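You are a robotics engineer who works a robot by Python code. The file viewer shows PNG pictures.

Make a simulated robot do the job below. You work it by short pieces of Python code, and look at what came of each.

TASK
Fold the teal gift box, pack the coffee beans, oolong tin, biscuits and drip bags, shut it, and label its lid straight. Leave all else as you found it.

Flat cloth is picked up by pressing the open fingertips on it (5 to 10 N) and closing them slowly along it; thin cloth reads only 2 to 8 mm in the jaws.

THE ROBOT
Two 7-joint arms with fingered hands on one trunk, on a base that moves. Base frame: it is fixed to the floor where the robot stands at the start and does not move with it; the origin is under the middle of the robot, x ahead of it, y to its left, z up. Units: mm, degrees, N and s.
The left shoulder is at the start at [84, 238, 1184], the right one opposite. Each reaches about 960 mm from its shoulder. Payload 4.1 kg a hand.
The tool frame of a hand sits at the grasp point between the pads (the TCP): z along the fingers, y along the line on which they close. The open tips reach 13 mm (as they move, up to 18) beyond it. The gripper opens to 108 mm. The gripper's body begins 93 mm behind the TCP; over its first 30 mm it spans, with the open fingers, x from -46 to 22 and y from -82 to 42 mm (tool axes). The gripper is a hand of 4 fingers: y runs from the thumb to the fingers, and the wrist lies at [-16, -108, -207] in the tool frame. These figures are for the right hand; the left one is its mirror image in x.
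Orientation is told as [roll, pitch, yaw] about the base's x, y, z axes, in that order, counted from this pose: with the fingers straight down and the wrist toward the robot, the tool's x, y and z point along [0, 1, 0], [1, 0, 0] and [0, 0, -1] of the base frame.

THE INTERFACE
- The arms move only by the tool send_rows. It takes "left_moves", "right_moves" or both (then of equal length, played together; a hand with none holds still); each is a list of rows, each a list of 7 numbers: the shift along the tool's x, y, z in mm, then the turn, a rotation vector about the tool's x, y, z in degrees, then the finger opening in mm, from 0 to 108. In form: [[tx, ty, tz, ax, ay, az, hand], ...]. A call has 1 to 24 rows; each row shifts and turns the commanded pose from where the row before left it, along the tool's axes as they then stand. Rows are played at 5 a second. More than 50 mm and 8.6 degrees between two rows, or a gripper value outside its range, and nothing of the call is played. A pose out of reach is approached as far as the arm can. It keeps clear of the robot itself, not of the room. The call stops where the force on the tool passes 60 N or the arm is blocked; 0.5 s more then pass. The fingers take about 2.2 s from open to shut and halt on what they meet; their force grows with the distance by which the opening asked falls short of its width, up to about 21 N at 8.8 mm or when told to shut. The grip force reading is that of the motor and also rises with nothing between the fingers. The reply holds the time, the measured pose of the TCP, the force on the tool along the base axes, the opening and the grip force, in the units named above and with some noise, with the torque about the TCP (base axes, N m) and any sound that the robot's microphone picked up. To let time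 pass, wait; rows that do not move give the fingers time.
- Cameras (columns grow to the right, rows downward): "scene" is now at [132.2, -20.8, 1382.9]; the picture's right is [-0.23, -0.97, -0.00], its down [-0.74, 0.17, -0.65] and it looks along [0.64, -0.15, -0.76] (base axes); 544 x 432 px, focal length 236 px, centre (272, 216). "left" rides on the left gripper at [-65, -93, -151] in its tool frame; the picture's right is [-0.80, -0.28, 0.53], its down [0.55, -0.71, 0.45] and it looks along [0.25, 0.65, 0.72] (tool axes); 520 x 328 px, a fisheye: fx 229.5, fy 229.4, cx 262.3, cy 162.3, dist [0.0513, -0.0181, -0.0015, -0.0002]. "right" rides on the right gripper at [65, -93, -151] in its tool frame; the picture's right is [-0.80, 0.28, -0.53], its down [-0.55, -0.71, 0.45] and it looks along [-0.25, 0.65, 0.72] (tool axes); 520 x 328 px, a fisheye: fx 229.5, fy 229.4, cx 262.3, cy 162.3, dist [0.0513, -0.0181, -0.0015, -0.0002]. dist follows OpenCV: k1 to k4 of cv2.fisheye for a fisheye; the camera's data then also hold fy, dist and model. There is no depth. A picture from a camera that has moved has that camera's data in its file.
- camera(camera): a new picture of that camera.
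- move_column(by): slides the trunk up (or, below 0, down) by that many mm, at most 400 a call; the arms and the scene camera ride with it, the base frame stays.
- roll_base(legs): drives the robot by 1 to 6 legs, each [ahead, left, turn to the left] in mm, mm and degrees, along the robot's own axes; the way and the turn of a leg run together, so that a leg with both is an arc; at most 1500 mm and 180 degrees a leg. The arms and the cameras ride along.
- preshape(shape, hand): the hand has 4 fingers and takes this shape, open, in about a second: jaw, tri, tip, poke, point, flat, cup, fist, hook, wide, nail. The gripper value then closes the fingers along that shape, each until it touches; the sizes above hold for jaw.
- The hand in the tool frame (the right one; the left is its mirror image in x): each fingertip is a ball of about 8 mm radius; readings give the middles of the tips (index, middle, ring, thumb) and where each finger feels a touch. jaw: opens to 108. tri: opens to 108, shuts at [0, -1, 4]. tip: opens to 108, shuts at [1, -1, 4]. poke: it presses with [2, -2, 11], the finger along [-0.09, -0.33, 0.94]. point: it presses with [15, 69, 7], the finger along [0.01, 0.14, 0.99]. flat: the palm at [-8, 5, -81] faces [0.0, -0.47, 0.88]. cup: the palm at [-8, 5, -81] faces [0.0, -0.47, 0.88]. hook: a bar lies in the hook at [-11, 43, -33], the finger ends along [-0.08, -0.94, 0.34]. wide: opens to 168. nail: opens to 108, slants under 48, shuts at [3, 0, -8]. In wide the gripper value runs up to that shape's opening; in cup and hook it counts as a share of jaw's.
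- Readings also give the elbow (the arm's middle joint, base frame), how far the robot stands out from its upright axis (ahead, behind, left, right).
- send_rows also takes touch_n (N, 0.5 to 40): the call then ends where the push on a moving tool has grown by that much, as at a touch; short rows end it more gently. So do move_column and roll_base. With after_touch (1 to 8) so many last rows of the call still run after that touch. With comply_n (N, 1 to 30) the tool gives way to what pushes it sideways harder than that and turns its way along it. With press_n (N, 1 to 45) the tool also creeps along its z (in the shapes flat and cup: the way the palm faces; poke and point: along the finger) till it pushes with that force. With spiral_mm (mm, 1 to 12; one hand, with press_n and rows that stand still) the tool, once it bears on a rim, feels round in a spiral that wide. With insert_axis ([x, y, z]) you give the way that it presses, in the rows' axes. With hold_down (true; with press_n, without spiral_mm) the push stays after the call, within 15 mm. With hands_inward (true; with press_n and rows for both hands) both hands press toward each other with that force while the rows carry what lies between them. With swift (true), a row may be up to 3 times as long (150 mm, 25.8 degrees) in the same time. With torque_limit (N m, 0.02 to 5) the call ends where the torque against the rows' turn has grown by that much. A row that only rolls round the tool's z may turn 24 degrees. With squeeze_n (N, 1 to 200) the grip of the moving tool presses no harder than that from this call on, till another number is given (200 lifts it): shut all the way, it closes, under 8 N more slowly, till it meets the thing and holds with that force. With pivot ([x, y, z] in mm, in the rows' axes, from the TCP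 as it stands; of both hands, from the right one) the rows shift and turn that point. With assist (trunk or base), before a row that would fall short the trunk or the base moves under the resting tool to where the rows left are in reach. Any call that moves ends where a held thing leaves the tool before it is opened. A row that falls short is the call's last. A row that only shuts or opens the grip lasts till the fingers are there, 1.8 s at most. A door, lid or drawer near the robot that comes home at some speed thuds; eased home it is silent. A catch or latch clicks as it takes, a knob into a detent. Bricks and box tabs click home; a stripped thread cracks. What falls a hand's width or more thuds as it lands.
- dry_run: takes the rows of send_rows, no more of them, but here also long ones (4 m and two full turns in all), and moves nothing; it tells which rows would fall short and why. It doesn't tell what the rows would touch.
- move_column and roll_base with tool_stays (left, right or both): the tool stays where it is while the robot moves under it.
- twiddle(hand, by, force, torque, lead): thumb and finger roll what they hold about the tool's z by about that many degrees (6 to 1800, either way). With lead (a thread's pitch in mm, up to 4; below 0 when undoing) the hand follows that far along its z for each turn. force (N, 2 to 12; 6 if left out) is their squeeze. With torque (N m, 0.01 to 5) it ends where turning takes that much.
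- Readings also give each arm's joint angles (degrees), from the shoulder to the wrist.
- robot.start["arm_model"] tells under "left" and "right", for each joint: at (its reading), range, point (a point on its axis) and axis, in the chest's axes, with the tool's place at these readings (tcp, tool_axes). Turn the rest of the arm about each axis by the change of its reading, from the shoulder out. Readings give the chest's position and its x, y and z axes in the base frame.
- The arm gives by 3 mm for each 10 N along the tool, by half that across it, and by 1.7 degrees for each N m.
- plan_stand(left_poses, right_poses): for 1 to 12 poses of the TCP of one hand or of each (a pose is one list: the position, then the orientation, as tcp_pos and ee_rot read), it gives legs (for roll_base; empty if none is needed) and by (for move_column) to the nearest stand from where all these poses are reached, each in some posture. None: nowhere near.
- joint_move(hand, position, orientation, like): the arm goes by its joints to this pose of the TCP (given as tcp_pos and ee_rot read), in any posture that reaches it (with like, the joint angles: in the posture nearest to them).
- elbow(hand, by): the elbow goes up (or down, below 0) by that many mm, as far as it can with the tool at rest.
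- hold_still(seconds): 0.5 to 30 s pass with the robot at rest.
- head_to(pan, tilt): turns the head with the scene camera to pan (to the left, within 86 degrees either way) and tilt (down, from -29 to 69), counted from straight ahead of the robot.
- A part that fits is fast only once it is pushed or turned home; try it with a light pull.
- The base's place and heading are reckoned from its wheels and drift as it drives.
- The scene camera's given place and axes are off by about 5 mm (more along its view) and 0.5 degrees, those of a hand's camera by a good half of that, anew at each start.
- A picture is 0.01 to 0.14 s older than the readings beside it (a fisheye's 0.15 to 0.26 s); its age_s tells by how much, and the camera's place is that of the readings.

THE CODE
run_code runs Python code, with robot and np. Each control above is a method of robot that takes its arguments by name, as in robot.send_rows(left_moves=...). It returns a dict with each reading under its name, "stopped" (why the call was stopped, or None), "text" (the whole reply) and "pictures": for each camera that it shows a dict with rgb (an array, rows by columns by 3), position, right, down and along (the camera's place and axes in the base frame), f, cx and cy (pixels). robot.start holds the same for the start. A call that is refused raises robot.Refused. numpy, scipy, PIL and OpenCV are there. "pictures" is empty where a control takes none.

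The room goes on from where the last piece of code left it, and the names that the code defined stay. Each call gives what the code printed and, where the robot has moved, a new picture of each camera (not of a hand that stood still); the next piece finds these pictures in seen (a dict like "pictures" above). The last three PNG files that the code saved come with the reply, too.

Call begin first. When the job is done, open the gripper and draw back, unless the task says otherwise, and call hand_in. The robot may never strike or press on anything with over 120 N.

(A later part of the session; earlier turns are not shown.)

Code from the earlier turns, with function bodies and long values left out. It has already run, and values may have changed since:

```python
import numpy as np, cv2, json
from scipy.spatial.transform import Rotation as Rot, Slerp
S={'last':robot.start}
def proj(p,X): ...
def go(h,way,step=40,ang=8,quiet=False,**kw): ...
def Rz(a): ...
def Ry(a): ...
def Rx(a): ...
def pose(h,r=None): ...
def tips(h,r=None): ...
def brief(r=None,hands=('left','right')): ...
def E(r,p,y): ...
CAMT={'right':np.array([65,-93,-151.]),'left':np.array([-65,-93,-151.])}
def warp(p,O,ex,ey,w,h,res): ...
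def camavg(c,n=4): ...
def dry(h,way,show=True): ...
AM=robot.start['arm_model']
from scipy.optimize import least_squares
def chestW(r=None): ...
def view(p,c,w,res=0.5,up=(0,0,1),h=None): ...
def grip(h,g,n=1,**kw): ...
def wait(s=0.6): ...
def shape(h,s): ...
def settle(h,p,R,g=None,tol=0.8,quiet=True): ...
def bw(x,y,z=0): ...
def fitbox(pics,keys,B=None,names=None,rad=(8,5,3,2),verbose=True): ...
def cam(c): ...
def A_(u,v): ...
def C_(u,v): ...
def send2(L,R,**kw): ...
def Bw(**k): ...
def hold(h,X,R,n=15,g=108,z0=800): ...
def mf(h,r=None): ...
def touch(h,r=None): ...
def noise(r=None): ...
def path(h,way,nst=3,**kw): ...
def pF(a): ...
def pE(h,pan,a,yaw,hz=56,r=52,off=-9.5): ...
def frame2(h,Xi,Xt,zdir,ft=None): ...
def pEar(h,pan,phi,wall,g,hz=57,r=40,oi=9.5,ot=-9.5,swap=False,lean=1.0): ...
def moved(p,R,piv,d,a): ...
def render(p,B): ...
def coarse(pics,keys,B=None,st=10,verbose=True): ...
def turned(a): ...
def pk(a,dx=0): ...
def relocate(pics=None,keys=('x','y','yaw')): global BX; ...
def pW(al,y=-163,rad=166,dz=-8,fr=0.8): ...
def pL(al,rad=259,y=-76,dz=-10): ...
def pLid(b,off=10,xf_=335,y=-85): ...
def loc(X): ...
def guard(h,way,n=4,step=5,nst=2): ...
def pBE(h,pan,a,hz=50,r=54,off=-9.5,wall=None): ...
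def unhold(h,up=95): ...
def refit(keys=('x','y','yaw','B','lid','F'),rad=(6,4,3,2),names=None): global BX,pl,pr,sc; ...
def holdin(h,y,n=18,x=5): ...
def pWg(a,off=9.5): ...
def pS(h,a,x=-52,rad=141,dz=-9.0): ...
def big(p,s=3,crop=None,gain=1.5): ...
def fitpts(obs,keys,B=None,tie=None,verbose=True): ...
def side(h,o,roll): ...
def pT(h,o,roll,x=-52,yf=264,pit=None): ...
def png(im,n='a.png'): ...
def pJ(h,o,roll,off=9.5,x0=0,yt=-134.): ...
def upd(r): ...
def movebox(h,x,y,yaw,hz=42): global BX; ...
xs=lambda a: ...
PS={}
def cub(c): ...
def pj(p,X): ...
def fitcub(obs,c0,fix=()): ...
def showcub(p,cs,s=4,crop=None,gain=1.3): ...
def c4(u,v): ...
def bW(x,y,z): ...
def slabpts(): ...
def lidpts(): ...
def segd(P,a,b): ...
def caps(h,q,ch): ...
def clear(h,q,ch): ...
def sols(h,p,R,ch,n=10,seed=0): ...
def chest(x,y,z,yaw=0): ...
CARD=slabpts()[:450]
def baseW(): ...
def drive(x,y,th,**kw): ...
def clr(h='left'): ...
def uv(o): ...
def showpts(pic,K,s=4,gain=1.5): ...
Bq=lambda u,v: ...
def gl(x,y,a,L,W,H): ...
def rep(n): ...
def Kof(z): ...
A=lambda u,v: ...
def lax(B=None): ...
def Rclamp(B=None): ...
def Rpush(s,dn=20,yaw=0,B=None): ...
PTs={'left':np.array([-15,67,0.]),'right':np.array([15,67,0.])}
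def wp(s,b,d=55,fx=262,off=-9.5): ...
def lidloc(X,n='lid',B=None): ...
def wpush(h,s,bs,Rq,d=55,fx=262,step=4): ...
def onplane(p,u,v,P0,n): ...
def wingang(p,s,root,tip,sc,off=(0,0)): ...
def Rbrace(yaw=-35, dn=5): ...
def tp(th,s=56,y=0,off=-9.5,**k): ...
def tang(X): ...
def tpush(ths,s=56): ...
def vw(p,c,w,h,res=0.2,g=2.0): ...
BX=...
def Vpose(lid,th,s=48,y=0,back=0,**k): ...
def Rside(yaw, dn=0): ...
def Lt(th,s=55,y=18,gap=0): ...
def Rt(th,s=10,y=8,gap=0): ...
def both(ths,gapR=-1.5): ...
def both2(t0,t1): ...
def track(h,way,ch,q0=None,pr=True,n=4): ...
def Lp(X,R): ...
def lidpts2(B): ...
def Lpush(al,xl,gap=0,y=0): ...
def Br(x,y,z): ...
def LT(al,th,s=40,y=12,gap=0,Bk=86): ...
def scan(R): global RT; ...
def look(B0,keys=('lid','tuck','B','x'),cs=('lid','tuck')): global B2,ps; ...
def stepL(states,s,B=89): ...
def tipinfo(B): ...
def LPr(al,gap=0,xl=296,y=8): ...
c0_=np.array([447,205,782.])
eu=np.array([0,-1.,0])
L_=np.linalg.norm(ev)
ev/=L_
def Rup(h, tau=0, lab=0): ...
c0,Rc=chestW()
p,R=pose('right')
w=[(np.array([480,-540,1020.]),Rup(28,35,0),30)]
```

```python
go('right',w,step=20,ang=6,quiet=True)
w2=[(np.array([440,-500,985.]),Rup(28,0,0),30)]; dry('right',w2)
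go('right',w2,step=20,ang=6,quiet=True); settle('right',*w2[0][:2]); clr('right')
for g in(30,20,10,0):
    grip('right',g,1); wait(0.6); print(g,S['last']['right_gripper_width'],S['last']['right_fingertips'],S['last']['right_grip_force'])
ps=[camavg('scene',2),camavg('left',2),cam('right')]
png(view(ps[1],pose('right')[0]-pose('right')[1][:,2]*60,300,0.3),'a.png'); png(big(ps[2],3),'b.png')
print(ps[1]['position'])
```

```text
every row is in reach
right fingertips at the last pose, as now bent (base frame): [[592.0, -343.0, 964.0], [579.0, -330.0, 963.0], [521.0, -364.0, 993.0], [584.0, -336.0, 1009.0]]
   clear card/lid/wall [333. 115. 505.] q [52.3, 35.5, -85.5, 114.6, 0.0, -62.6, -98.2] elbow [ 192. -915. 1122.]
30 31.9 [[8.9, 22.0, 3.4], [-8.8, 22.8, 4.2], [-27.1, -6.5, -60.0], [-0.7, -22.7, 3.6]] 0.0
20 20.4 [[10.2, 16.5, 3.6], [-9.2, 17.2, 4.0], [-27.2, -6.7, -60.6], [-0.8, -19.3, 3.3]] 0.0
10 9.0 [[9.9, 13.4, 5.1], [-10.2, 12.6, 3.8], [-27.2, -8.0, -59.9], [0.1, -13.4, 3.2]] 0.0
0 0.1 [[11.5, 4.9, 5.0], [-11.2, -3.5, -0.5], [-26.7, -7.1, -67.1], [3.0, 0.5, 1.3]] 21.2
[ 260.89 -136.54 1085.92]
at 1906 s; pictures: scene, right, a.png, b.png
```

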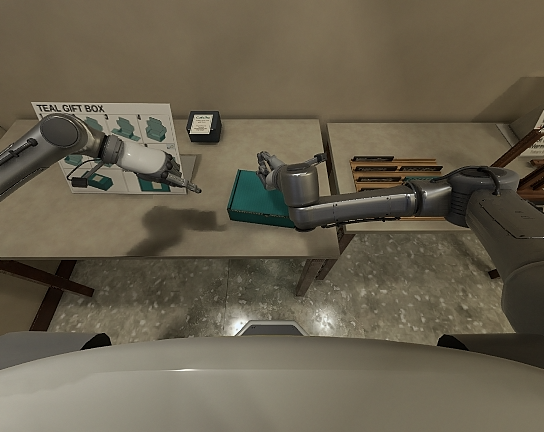

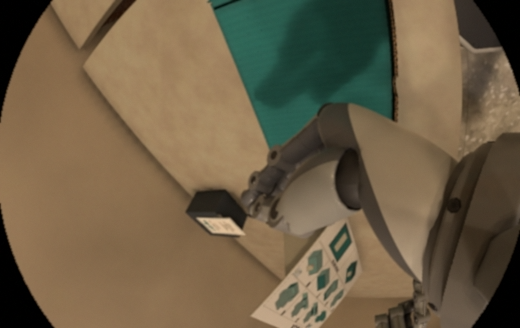

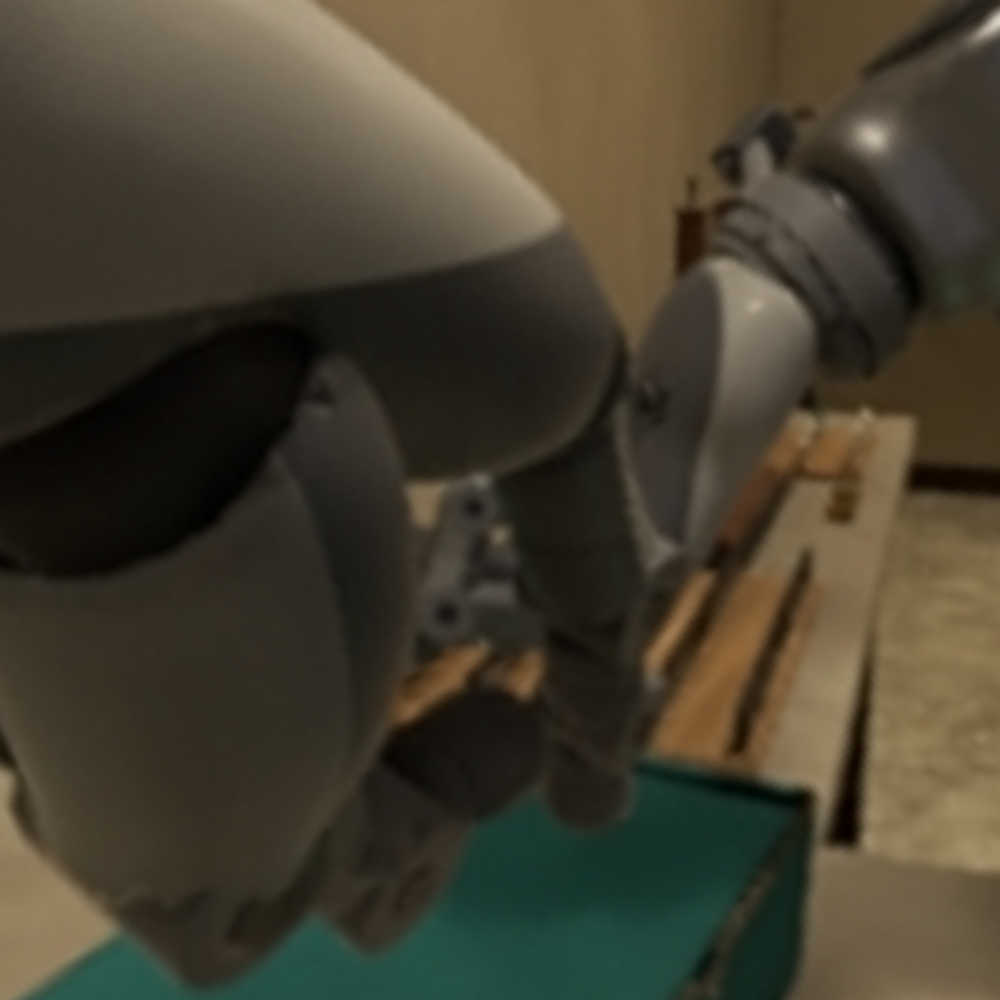

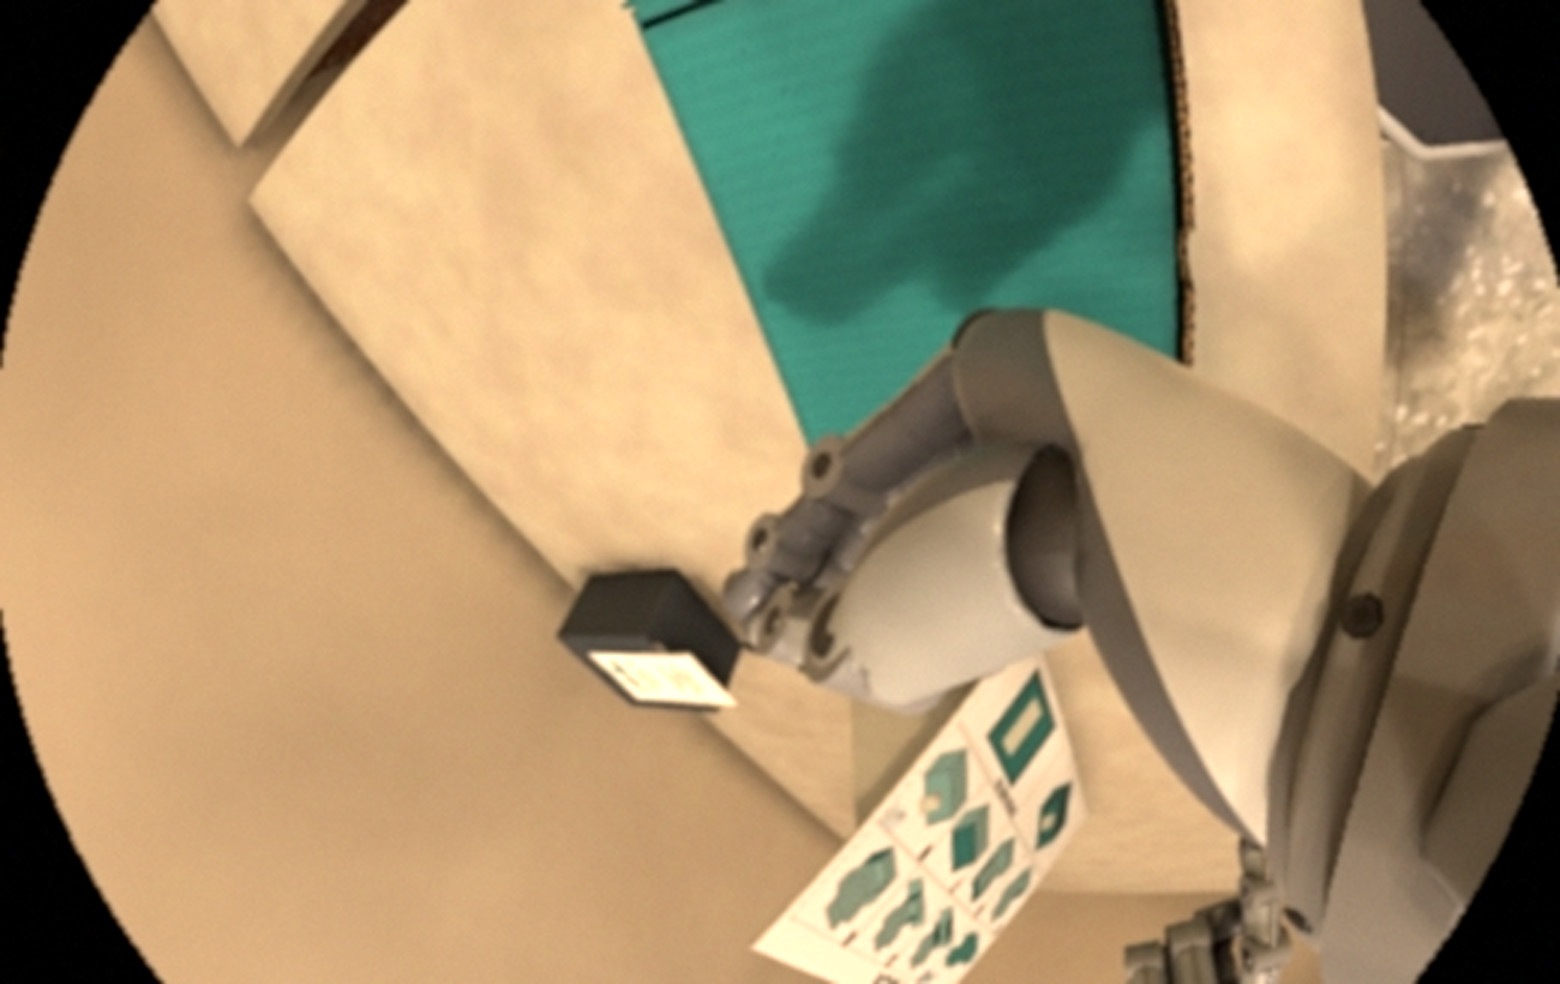

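```python
grip('right',12); grip('right',4); wait(0.5); print(S['last']['right_fingertips'])
p,R=pose('left'); c=p+R@CAMT['left']; dR=Rz(22)
R2=dR@R; c2=np.array([215,-200,1050.])
w=[(c2-R2@CAMT['left'],R2,108)]; print(w[0][0]); dry('left',w); track('left',w,chestW())
```

```text
[[8.5, 9.6, 3.9], [-9.3, 10.2, 4.5], [-27.5, -7.9, -58.8], [1.1, -10.1, 2.9]]
[ 337.8  -294.99  942.42]
every row is in reach
left fingertips at the last pose, as now bent (base frame): [[441.0, -244.0, 952.0], [406.0, -163.0, 1002.0], [417.0, -152.0, 1010.0], [419.0, -211.0, 973.0]]
   left [ 338. -295.  942.] q [ 13.  60. -27. 127.  73. -49. -37.] err 0.0 clr [204. 183. 512.] elb [ -11.   37. 1109.]
at 1909 s; pictures: scene, right
```

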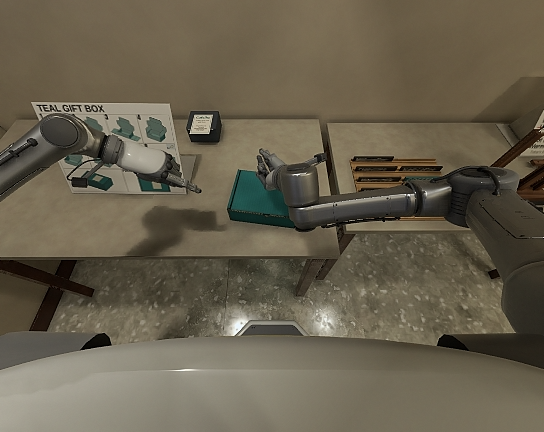

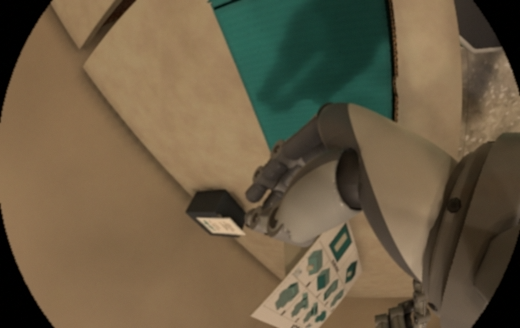

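```python
CAL=np.array([[-0.80,-0.28,0.53],[0.55,-0.71,0.45],[0.25,0.65,0.72]])
def pixL(c,R,X):
    d=CAL@(R.T@(np.array(X)-c)); th=np.arctan2(np.hypot(d[0],d[1]),d[2]); r=229.5*th*(1+0.0513*th**2)/np.hypot(d[0],d[1]); return np.array([262+d[0]*r,162+d[1]*r]).round()
T=pose('right')[0]
for c2,a in(([215,-200,1050],22),([280,-190,1040],25),([300,-190,1040],30),([300,-190,1040],38)):
    R2=Rz(a)@R; c2=np.array(c2,float); pp=c2-R2@CAMT['left']; print(c2,a,pixL(c2,R2,T),'tip',(pp+R2@PTs['left']).round())
R2=Rz(32)@R; c2=np.array([280,-200,1040.]); w=[(c2-R2@CAMT['left'],R2,108)]; dry('left',w); track('left',w,chestW())
go('left',w,step=20,ang=5,quiet=True); wait(0.6); clr('left')
ps=[camavg('scene',2),camavg('left',3)]
pR,RRr=pose('right')
O=pR+RRr@np.array([-9,-90,30.]); im=warp(ps[1],O,-RRr[:,2],RRr[:,1],180,170,0.2); im=np.ascontiguousarray(np.clip(im*1.6,0,255).astype(np.uint8))
for v in range(-80,81,20): cv2.line(im,(0,int((v+90)*5)),(900,int((v+90)*5)),(255,255,0),1); cv2.putText(im,str(v),(2,int((v+90)*5)-3),0,0.5,(255,0,0))
for z in range(20,-150,-20): cv2.line(im,(int((30-z)*5),0),(int((30-z)*5),850),(255,255,0),1); cv2.putText(im,str(z),(int((30-z)*5)+2,14),0,0.5,(255,0,0))
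png(im,'a.png')
```

```text
[ 215. -200. 1050.] 22 [201. 111.] tip [ 336. -363.  952.]
[ 280. -190. 1040.] 25 [226.  66.] tip [ 410. -346.  942.]
[ 300. -190. 1040.] 30 [246.  40.] tip [ 443. -335.  942.]
[ 300. -190. 1040.] 38 [267.  14.] tip [ 461. -313.  942.]
every row is in reach
left fingertips at the last pose, as now bent (base frame): [[522.0, -193.0, 942.0], [473.0, -120.0, 992.0], [482.0, -107.0, 1000.0], [494.0, -165.0, 963.0]]
   left [ 417. -272.  932.] q [ 19.  55. -28. 115.  68. -48. -32.] err 0.0 clr [135. 189. 457.] elb [  26.   13. 1093.]
   clear card/lid/wall [138. 190. 460.] q [19.5, 56.9, -30.7, 115.7, 68.4, -45.4, -31.8] elbow [  27.   20. 1105.]
at 1911 s; pictures: scene, left, a.png
```

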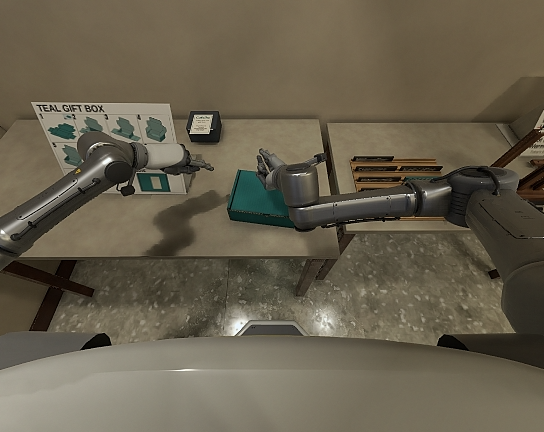

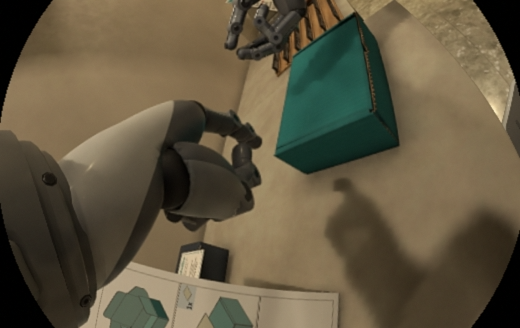

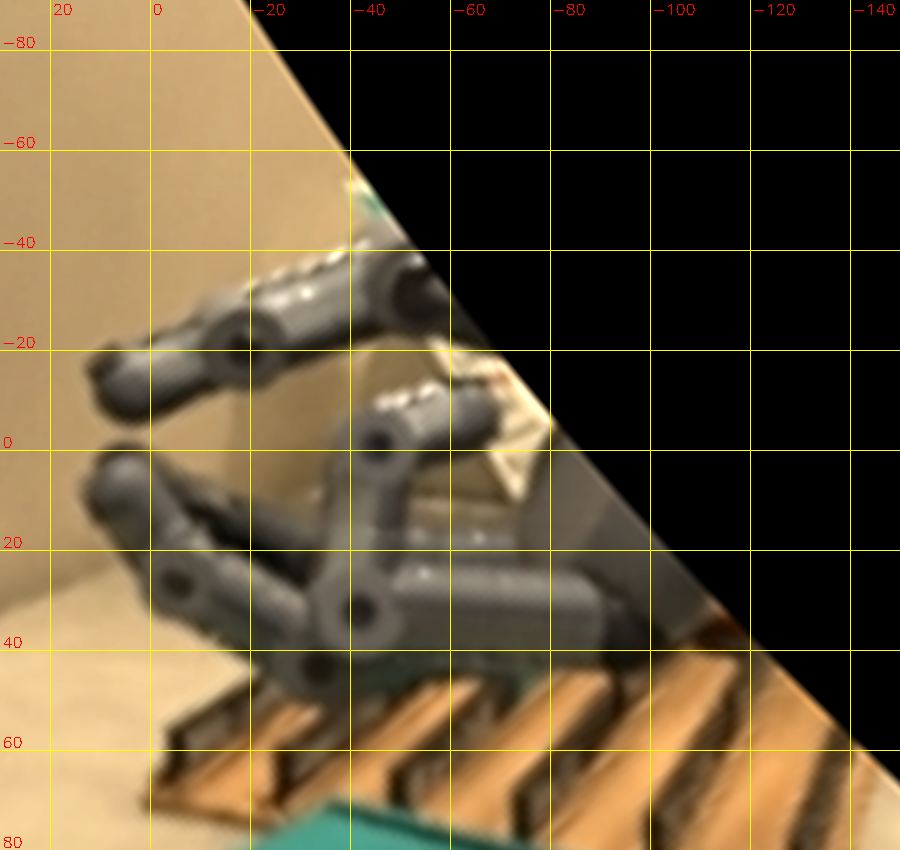

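```python
Rl=Rz(BX['yaw'])@Ry(-15)@Rx(-12)@E(0,0,-90)
w=[Lp([320,-330,1020],Rl)]; dry('left',w); go('left',w,step=25,ang=5,quiet=True); clr('left')
grip('right',30)
ps=[camavg('scene',2),camavg('left',2),camavg('right',2)]
B2=fitbox(ps,['x','y','yaw'],B=coarse(ps,['x','y','yaw']),rad=(4,3,2)); BX.update(B2)
drive(-120,-375,0); brief(); clr('left'); clr('right')
relocate(); print(baseW())
```

```text
every row is in reach
left fingertips at the last pose, as now bent (base frame): [[415.0, -217.0, 1020.0], [413.0, -129.0, 1070.0], [427.0, -122.0, 1079.0], [407.0, -178.0, 1042.0]]
   clear card/lid/wall [218. 259. 493.] q [24.9, 67.3, -23.6, 118.0, 108.9, -63.1, -67.2] elbow [  35.   54. 1178.]
coarse {'x': 400.5, 'y': -522.1, 'yaw': -9.1}
{'x': 401.1, 'y': -521.7, 'yaw': -8.5} n 404 med 0.64
None [-112.4 -377.5   -0.9]
t 1916.4 stopped None
  left [ 417.2 -124.5 1012.8] [  15.1  -11.5 -101.6] F [-0.   0.2  0.1] w 103.6 gf 0.0 point elb [ 105.  196. 1179.]
  right [ 511.6 -354.4  986.3] [  -9.3   89.8 -161.1] F [-0.  -0.1 -0.4] w 30.8 gf 0.0 tri elb [ 262. -771. 1119.]
   clear card/lid/wall [156. 364. 421.] q [25.0, 67.3, -23.7, 118.0, 108.8, -63.1, -67.1] elbow [ 107.  200. 1178.]
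   clear card/lid/wall [180. 115. 434.] q [52.3, 35.4, -85.5, 114.5, -0.1, -62.7, -98.2] elbow [ 263. -769. 1122.]
coarse {'x': 397.1, 'y': -521.9, 'yaw': -8.9}
{'x': 398.4, 'y': -521.6, 'yaw': -8.9} n 536 med 0.5
frame {'th': 17.521775572517427, 'o': array([8.06, 4.26, 0.  ])}
(np.float64(-110.55301370787112), np.float64(-380.84321520036906), -0.5217755725174271)
at 1917 s; pictures: scene, right, left
```

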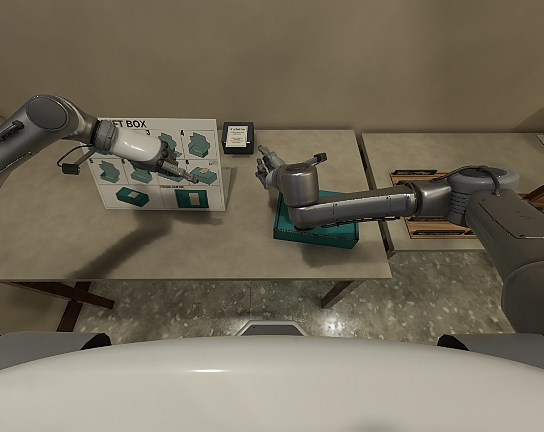

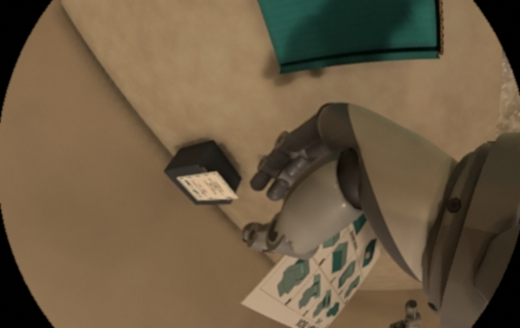

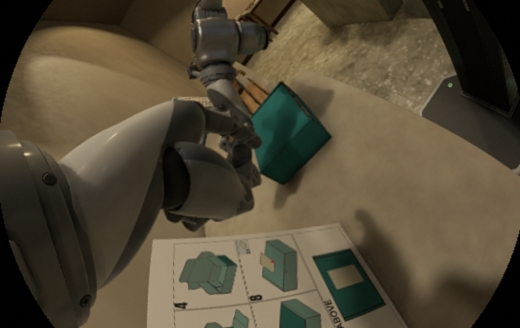

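```python
RU=Rup(28)
w=[(np.array([660,-330,930.]),RU,30),(np.array([640,-292,858.]),RU,30),(np.array([692,-262,856.]),RU,30)]
dry('right',w); track('right',w,chestW())
go('right',w[:1],step=20,quiet=True); wait(0.8); clr('right'); PS['lab1']=camavg('right',4)
go('right',w[1:2],step=15,quiet=True); settle('right',*w[1][:2]); wait(0.5); clr('right'); PS['lab2']=camavg('right',4); PS['labS']=camavg('scene',3)
png(view(PS['lab1'],[740,-252,850],220,0.2),'a.png'); png(view(PS['lab2'],[740,-252,850],220,0.2),'b.png')
```

```text
every row is in reach
right fingertips at the last pose, as now bent (base frame): [[755.0, -40.0, 834.0], [742.0, -27.0, 833.0], [686.0, -60.0, 864.0], [747.0, -34.0, 879.0]]
   right [ 660. -330.  930.] q [  57.   24.  -84.   78.    6.  -39. -102.] err 0.0 clr [101.  78. 281.] elb [ 296. -691. 1121.]
   right [ 640. -292.  858.] q [ 51.  15. -84.  65.  -3. -35. -99.] err 0.0 clr [ 66.  37. 286.] elb [ 270. -641. 1071.]
   right [ 692. -262.  856.] q [  56.    5.  -85.   45.    3.  -24. -101.] err 0.0 clr [ 42.  42. 249.] elb [ 278. -568. 1085.]
   clear card/lid/wall [ 98.  82. 286.] q [57.5, 24.4, -84.7, 79.8, 6.3, -39.9, -101.2] elbow [ 299. -693. 1123.]
   clear card/lid/wall [ 65.  38. 302.] q [51.3, 15.0, -84.3, 66.2, -3.7, -34.9, -97.4] elbow [ 272. -643. 1072.]
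at 1924 s; pictures: scene, right, a.png, b.png
```

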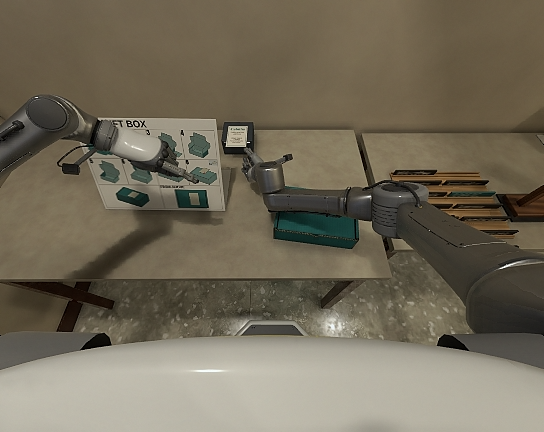

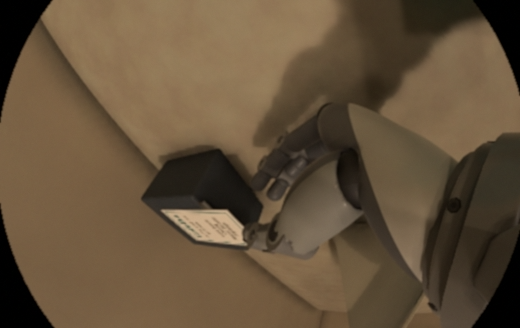

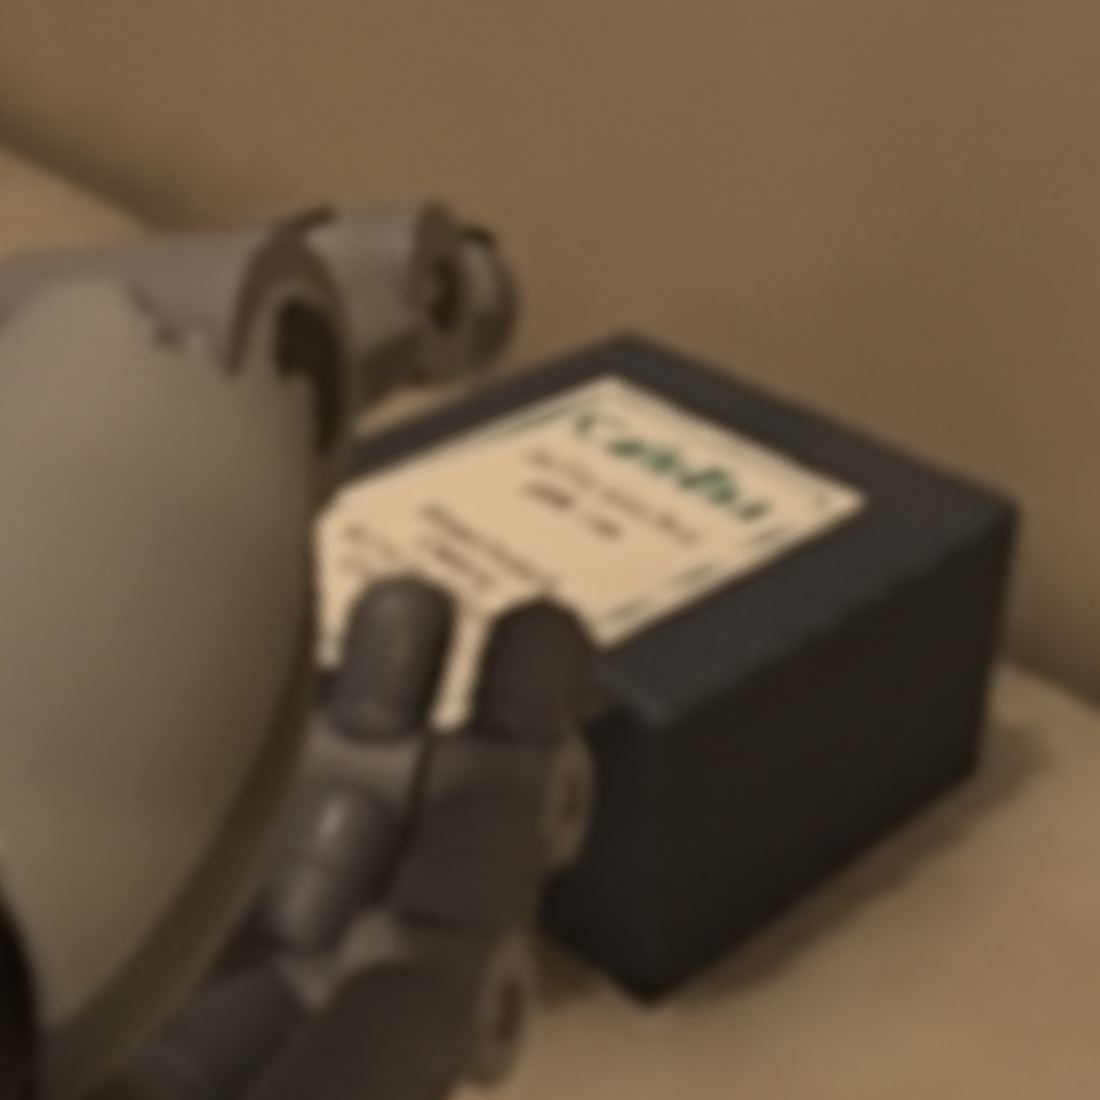

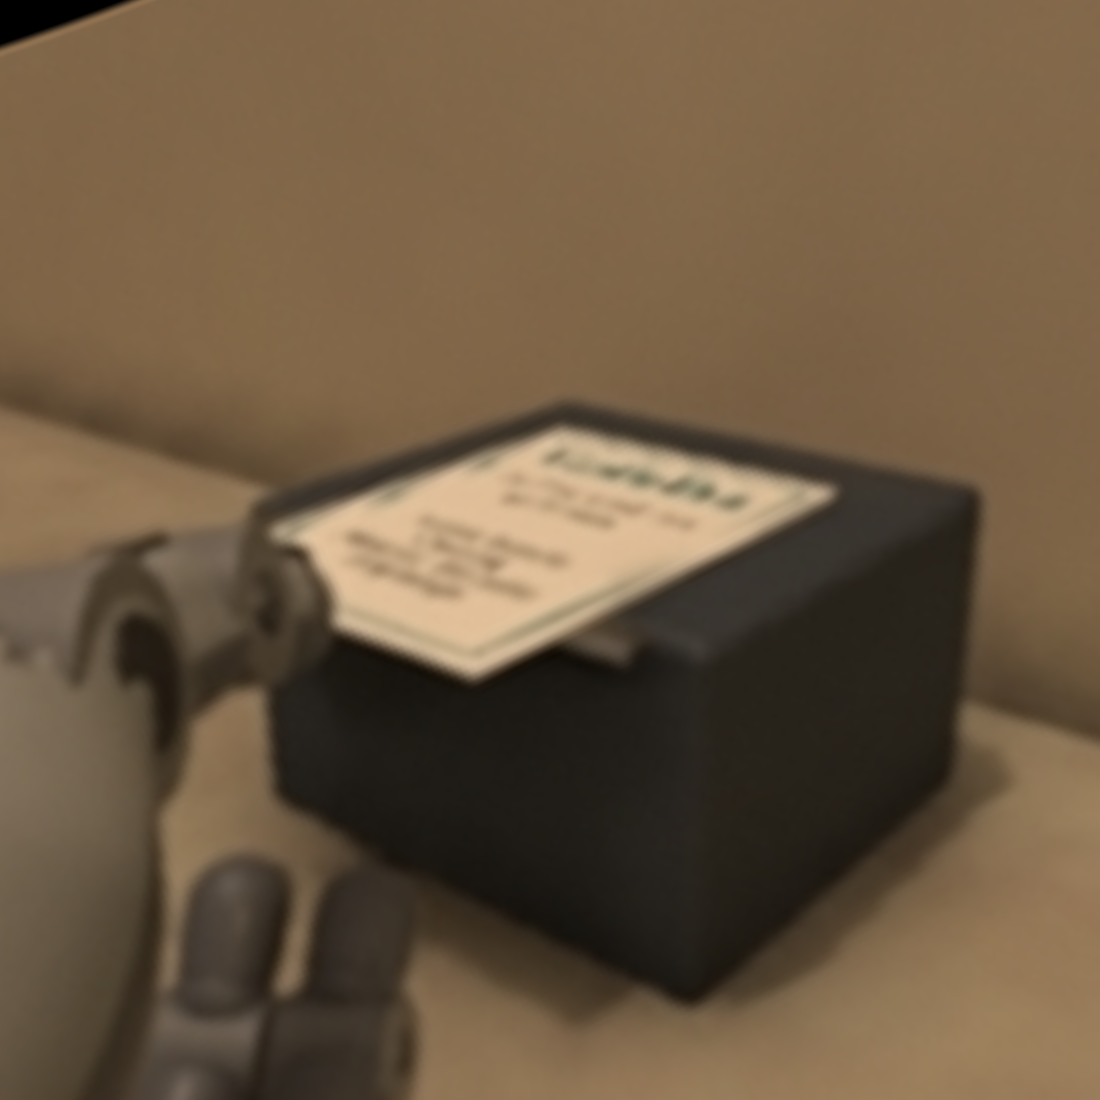

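```python
from scipy.ndimage import map_coordinates
def labR(L): return Rz(L['yaw'])@Ry(L['pitch'])@Rx(L['roll'])
def labP(L,a,b,c=0): return np.array([L['x'],L['y'],L['z']])+np.stack(np.broadcast_arrays(np.array(a,float)*L['L']/2,np.array(b,float)*L['W']/2,np.array(c,float)),-1)@labR(L).T
_t=np.linspace(-0.88,0.88,18); _o=np.ones(18)
LA=np.r_[_t,_t,_o,-_o]; LB=np.r_[_o,-_o,_t,_t]; LNa=np.r_[0*_o,0*_o,_o,-_o]; LNb=np.r_[_o,-_o,0*_o,0*_o]
def fitlab(pics,L,keys,rad=(6,4,2.5,2),thr=25,verbose=True,mask=None):
    L=dict(L)
    for rr in rad:
        obs=[]
        for p in pics:
            T=np.asarray(p['rgb'],float)[:,:,0]; uv=proj(p,labP(L,LA,LB)); tg=proj(p,labP(L,LA+0.01*np.abs(LNb),LB+0.01*np.abs(LNa)))-uv; tg/=np.linalg.norm(tg,axis=1)[:,None]
            nr=np.stack([-tg[:,1],tg[:,0]],1); o=proj(p,labP(L,LA+0.02*LNa,LB+0.02*LNb))-uv; nr[np.sum(nr*o,1)<0]*=-1
            ref=np.percentile(map_coordinates(T,proj(p,labP(L,LA*0.6,LB*0.6))[:,::-1].T,order=1),75)
            s=np.arange(-rr-2,rr+2.01,0.25); idx=[];tar=[]
            for i in range(len(uv)):
                if mask is not None and not mask[i]: continue
                pr=map_coordinates(T,[uv[i,1]+nr[i,1]*s,uv[i,0]+nr[i,0]*s],order=3 if 0 else 1)
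                g=pr[:-8]-pr[8:]; j=np.argmax(g)
                if g[j]>thr and 0<j<len(g)-1 and pr[j]>0.72*ref:
                    dj=0.5*(g[j-1]-g[j+1])/(g[j-1]-2*g[j]+g[j+1]-1e-9); idx.append(i); tar.append(uv[i]+nr[i]*(s[j+4]+0.25*dj))
            if idx: obs.append((p,np.array(idx),np.array(tar),nr[idx]))
        x0=np.array([L[k] for k in keys],float)
        def f(x):
            L2={**L,**dict(zip(keys,x))}; X=labP(L2,LA,LB)
            return np.concatenate([np.sum((proj(p,X[i])-t)*n,1) for p,i,t,n in obs]+[0.02*(x-x0)])
        s=least_squares(f,x0,loss='cauchy',f_scale=max(0.3,rr/6)); L.update(zip(keys,map(float,s.x)))
    if verbose: print({k:round(v,2) for k,v in L.items()},'n',[len(o[1]) for o in obs],'med',np.median(np.abs(s.fun)).round(2))
    return L
def showlab(p,L,w=200,res=0.25,gain=1.2):
    c=labP(L,0,0); im=np.ascontiguousarray(np.clip(view(p,c,w,res)*gain,0,255).astype(np.uint8))
    d=c-p['position']; D=np.linalg.norm(d); d/=D; ex=np.cross(d,[0,0,1.]); ex/=np.linalg.norm(ex); ey=np.cross(d,ex)
    for X in labP(L,np.r_[LA,1,1,-1,-1],np.r_[LB,1,-1,1,-1]):
        v=X-p['position']; v=v*D/(v@d); cv2.circle(im,(int((v@ex+w/2)/res),int((v@ey+w/2)/res)),2,(255,0,0),-1)
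    return im
L0=dict(x=741,y=-251.5,z=855.5,yaw=0,pitch=0,roll=0,L=115,W=78)
pics=[PS['lab1'],PS['lab2'],PS['labS']]
LAB=fitlab(pics,L0,['x','y','z','yaw']); L1=fitlab(pics,LAB,['x','y','z','yaw','L','W']); L2=fitlab(pics[:2],LAB,['x','y','z','yaw','L','W','pitch'])
png(np.hstack([showlab(p,L1,180,0.3) for p in pics]),'a.png')
print(labP(L1,[-1,-1,1,1],[-1,1,1,-1]).round(1))
```

```text
{'x': 738.14, 'y': -248.07, 'z': 855.11, 'yaw': -0.32, 'pitch': 0, 'roll': 0, 'L': 115, 'W': 78} n [40, 50, 72] med 0.28
{'x': 737.93, 'y': -247.67, 'z': 854.92, 'yaw': -0.2, 'pitch': 0, 'roll': 0, 'L': 116.72, 'W': 78.32} n [39, 50, 71] med 0.16
{'x': 734.78, 'y': -251.39, 'z': 856.86, 'yaw': 0.21, 'pitch': 0.33, 'roll': 0, 'L': 117.61, 'W': 76.27} n [40, 49] med 0.08
[[ 679.4 -286.6  854.9]
 [ 679.7 -208.3  854.9]
 [ 796.4 -208.7  854.9]
 [ 796.2 -287.   854.9]]
at 1924 s; pictures: a.png
```

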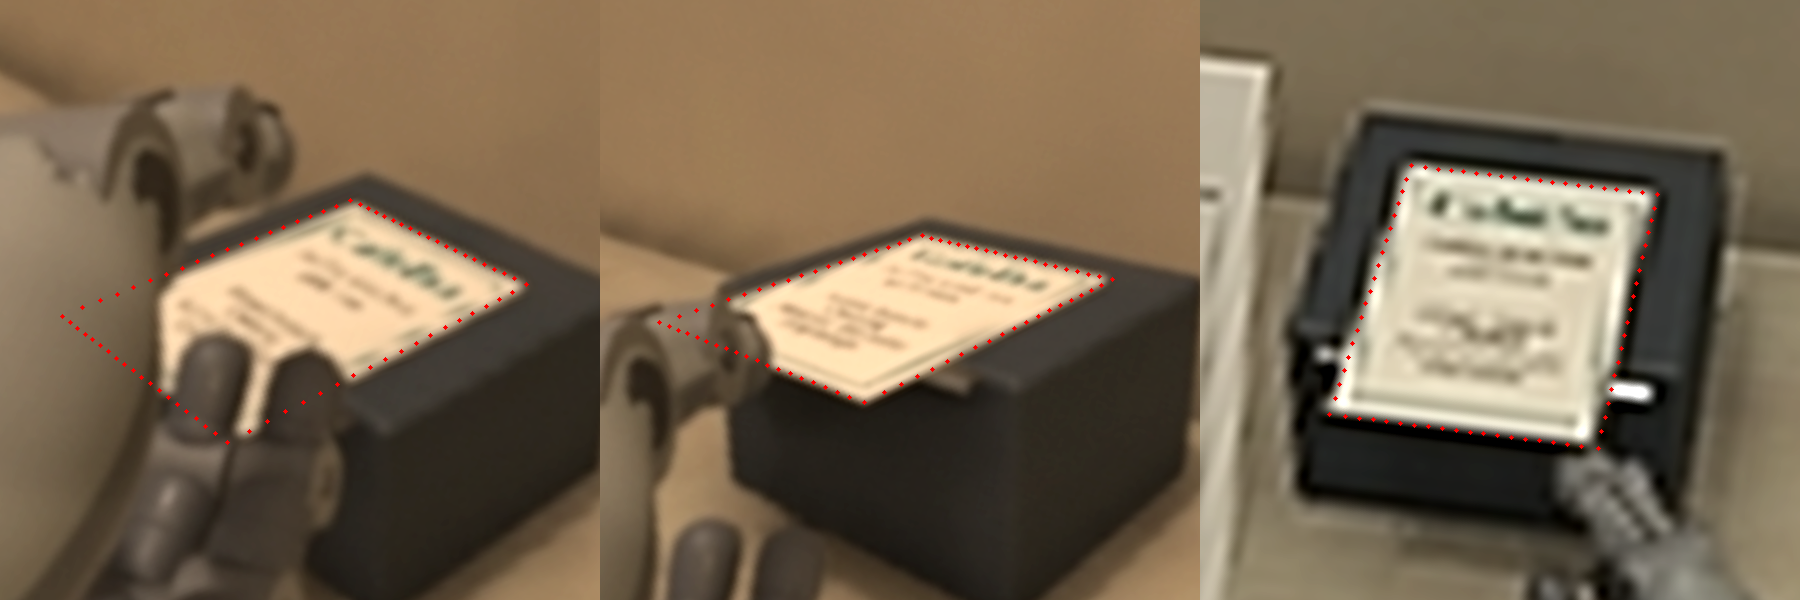

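```python
tgt=np.array([689.,-254,855.3])-RU@np.array([0,0,4.])
r=guard('right',[(tgt-np.array([25,8,0]),RU,30),(tgt,RU,30)],n=2,step=5); settle('right',tgt,RU); brief(hands=('right',)); clr('right')
grip('right',12); wait(0.6); print(tips('right').round(1),touch('right'))
ps=[camavg('right',3),camavg('scene',3)]
L3=fitlab(ps+[PS['lab1'],PS['lab2']],L1,['x','y','z','yaw'])
L4=fitlab(ps[:1]+[PS['lab1'],PS['lab2']],L1,['x','y','z','yaw'])
png(np.hstack([showlab(p,L3,200,0.22) for p in ps]),'a.png')
```

```text
t 1929.2 stopped None
  right [ 686.6 -256.   856.2] [ 94.4  89.7 -57.4] F [-1.  -0.5  0.2] w 30.8 gf 0.1 tri elb [ 279. -578. 1085.]
   clear card/lid/wall [ 36.  67. 257.] q [56.0, 5.5, -85.5, 47.8, 1.7, -26.8, -99.1] elbow [ 281. -573. 1085.]
[[ 695.1 -261.8  843. ]
 [ 685.7 -246.1  842.9]
 [ 620.9 -259.5  864.1]
 [ 689.6 -254.6  871.2]] None
{'x': 740.87, 'y': -246.45, 'z': 852.64, 'yaw': -0.19, 'pitch': 0, 'roll': 0, 'L': 116.72, 'W': 78.32} n [47, 63, 41, 51] med 0.18
{'x': 736.51, 'y': -249.69, 'z': 855.75, 'yaw': -0.32, 'pitch': 0, 'roll': 0, 'L': 116.72, 'W': 78.32} n [47, 40, 49] med 0.22
at 1931 s; pictures: scene, right, a.png
```

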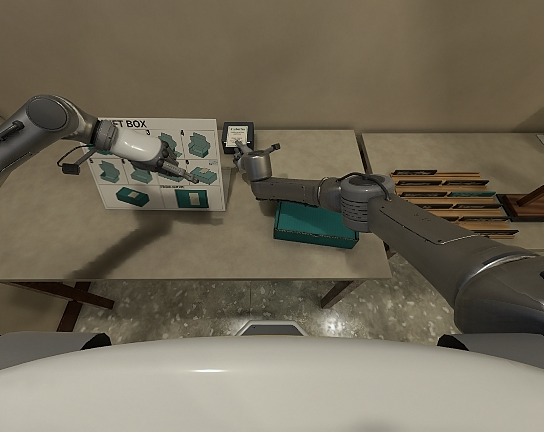

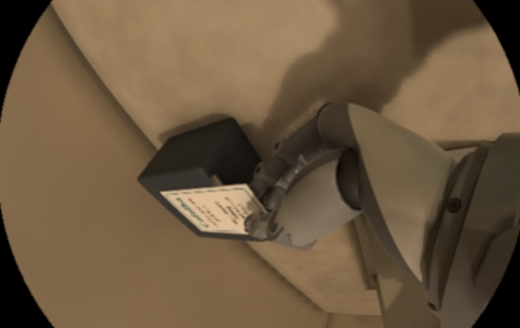

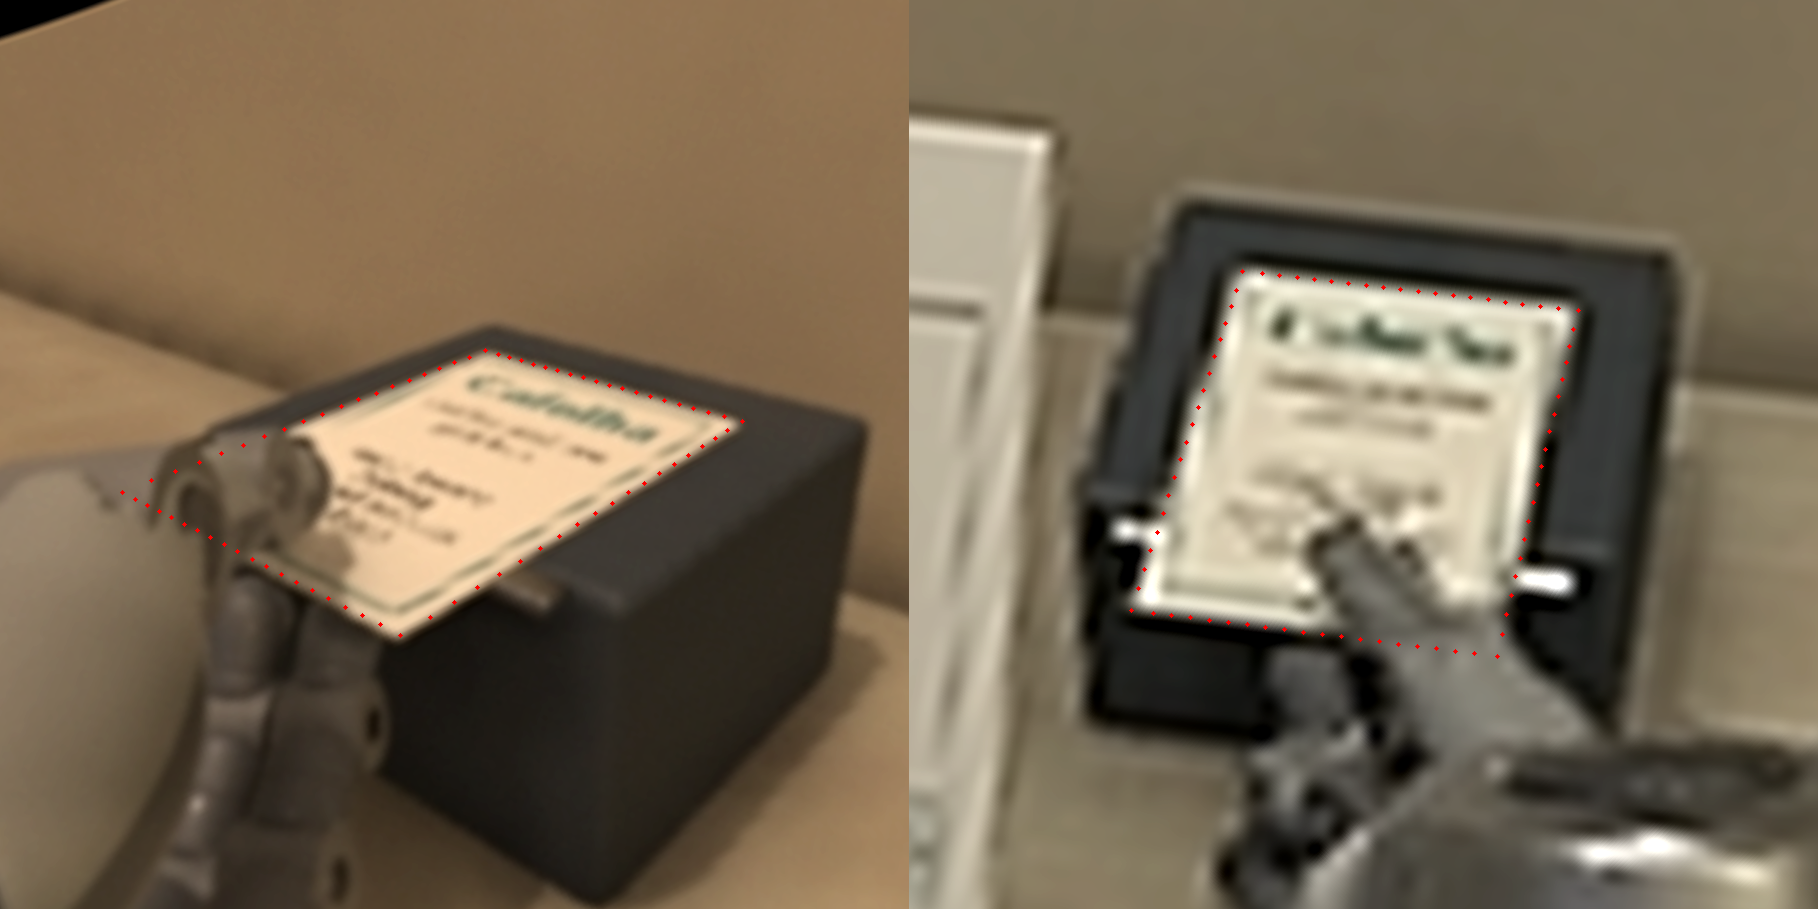

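```python
r=guard('right',[(pose('right')[0]+np.array([2,0,-1.8]),RU,12)],n=2,step=1.5); print(tips('right').round(1),touch('right'))
grip('right',6); wait(0.5); print(tips('right').round(1),touch('right'))
r=grip('right',0,3,squeeze_n=8); wait(0.6); brief(hands=('right',)); print(S['last']['right_fingertips']); print(tips('right').round(1))
ps=[camavg('right',3),camavg('scene',3)]
png(np.hstack([showlab(p,L3,200,0.22) for p in ps]),'a.png')
```

```text
[[ 696.  -261.6  840.2]
 [ 686.5 -245.9  840.3]
 [ 621.9 -259.7  862.1]
 [ 690.7 -254.7  868.6]] None
[[ 696.1 -261.1  842.5]
 [ 688.3 -245.2  841.1]
 [ 622.7 -259.   860.4]
 [ 692.5 -253.   866.2]] None
t 1935.7 stopped None
  right [ 687.5 -255.4  855.3] [-61.5  89.7 146.7] F [ 2.1 -0.1  3.2] w 0.1 gf 8.3 tri elb [ 279. -573. 1083.]
   > right_touch: [[9.1, -0.3, 3.3], [-9.1, 0.9, 2.7], -, [1.5, -1.7, 2.4]]
[[8.6, 6.1, 4.1], [-9.6, 6.0, 3.0], [-26.9, -5.3, -72.0], [0.6, -7.6, 3.9]]
[[ 695.2 -261.   849.2]
 [ 685.6 -245.5  849.3]
 [ 611.4 -265.7  860.9]
 [ 691.3 -254.1  862.9]]
at 1936 s; pictures: scene, right, a.png
```

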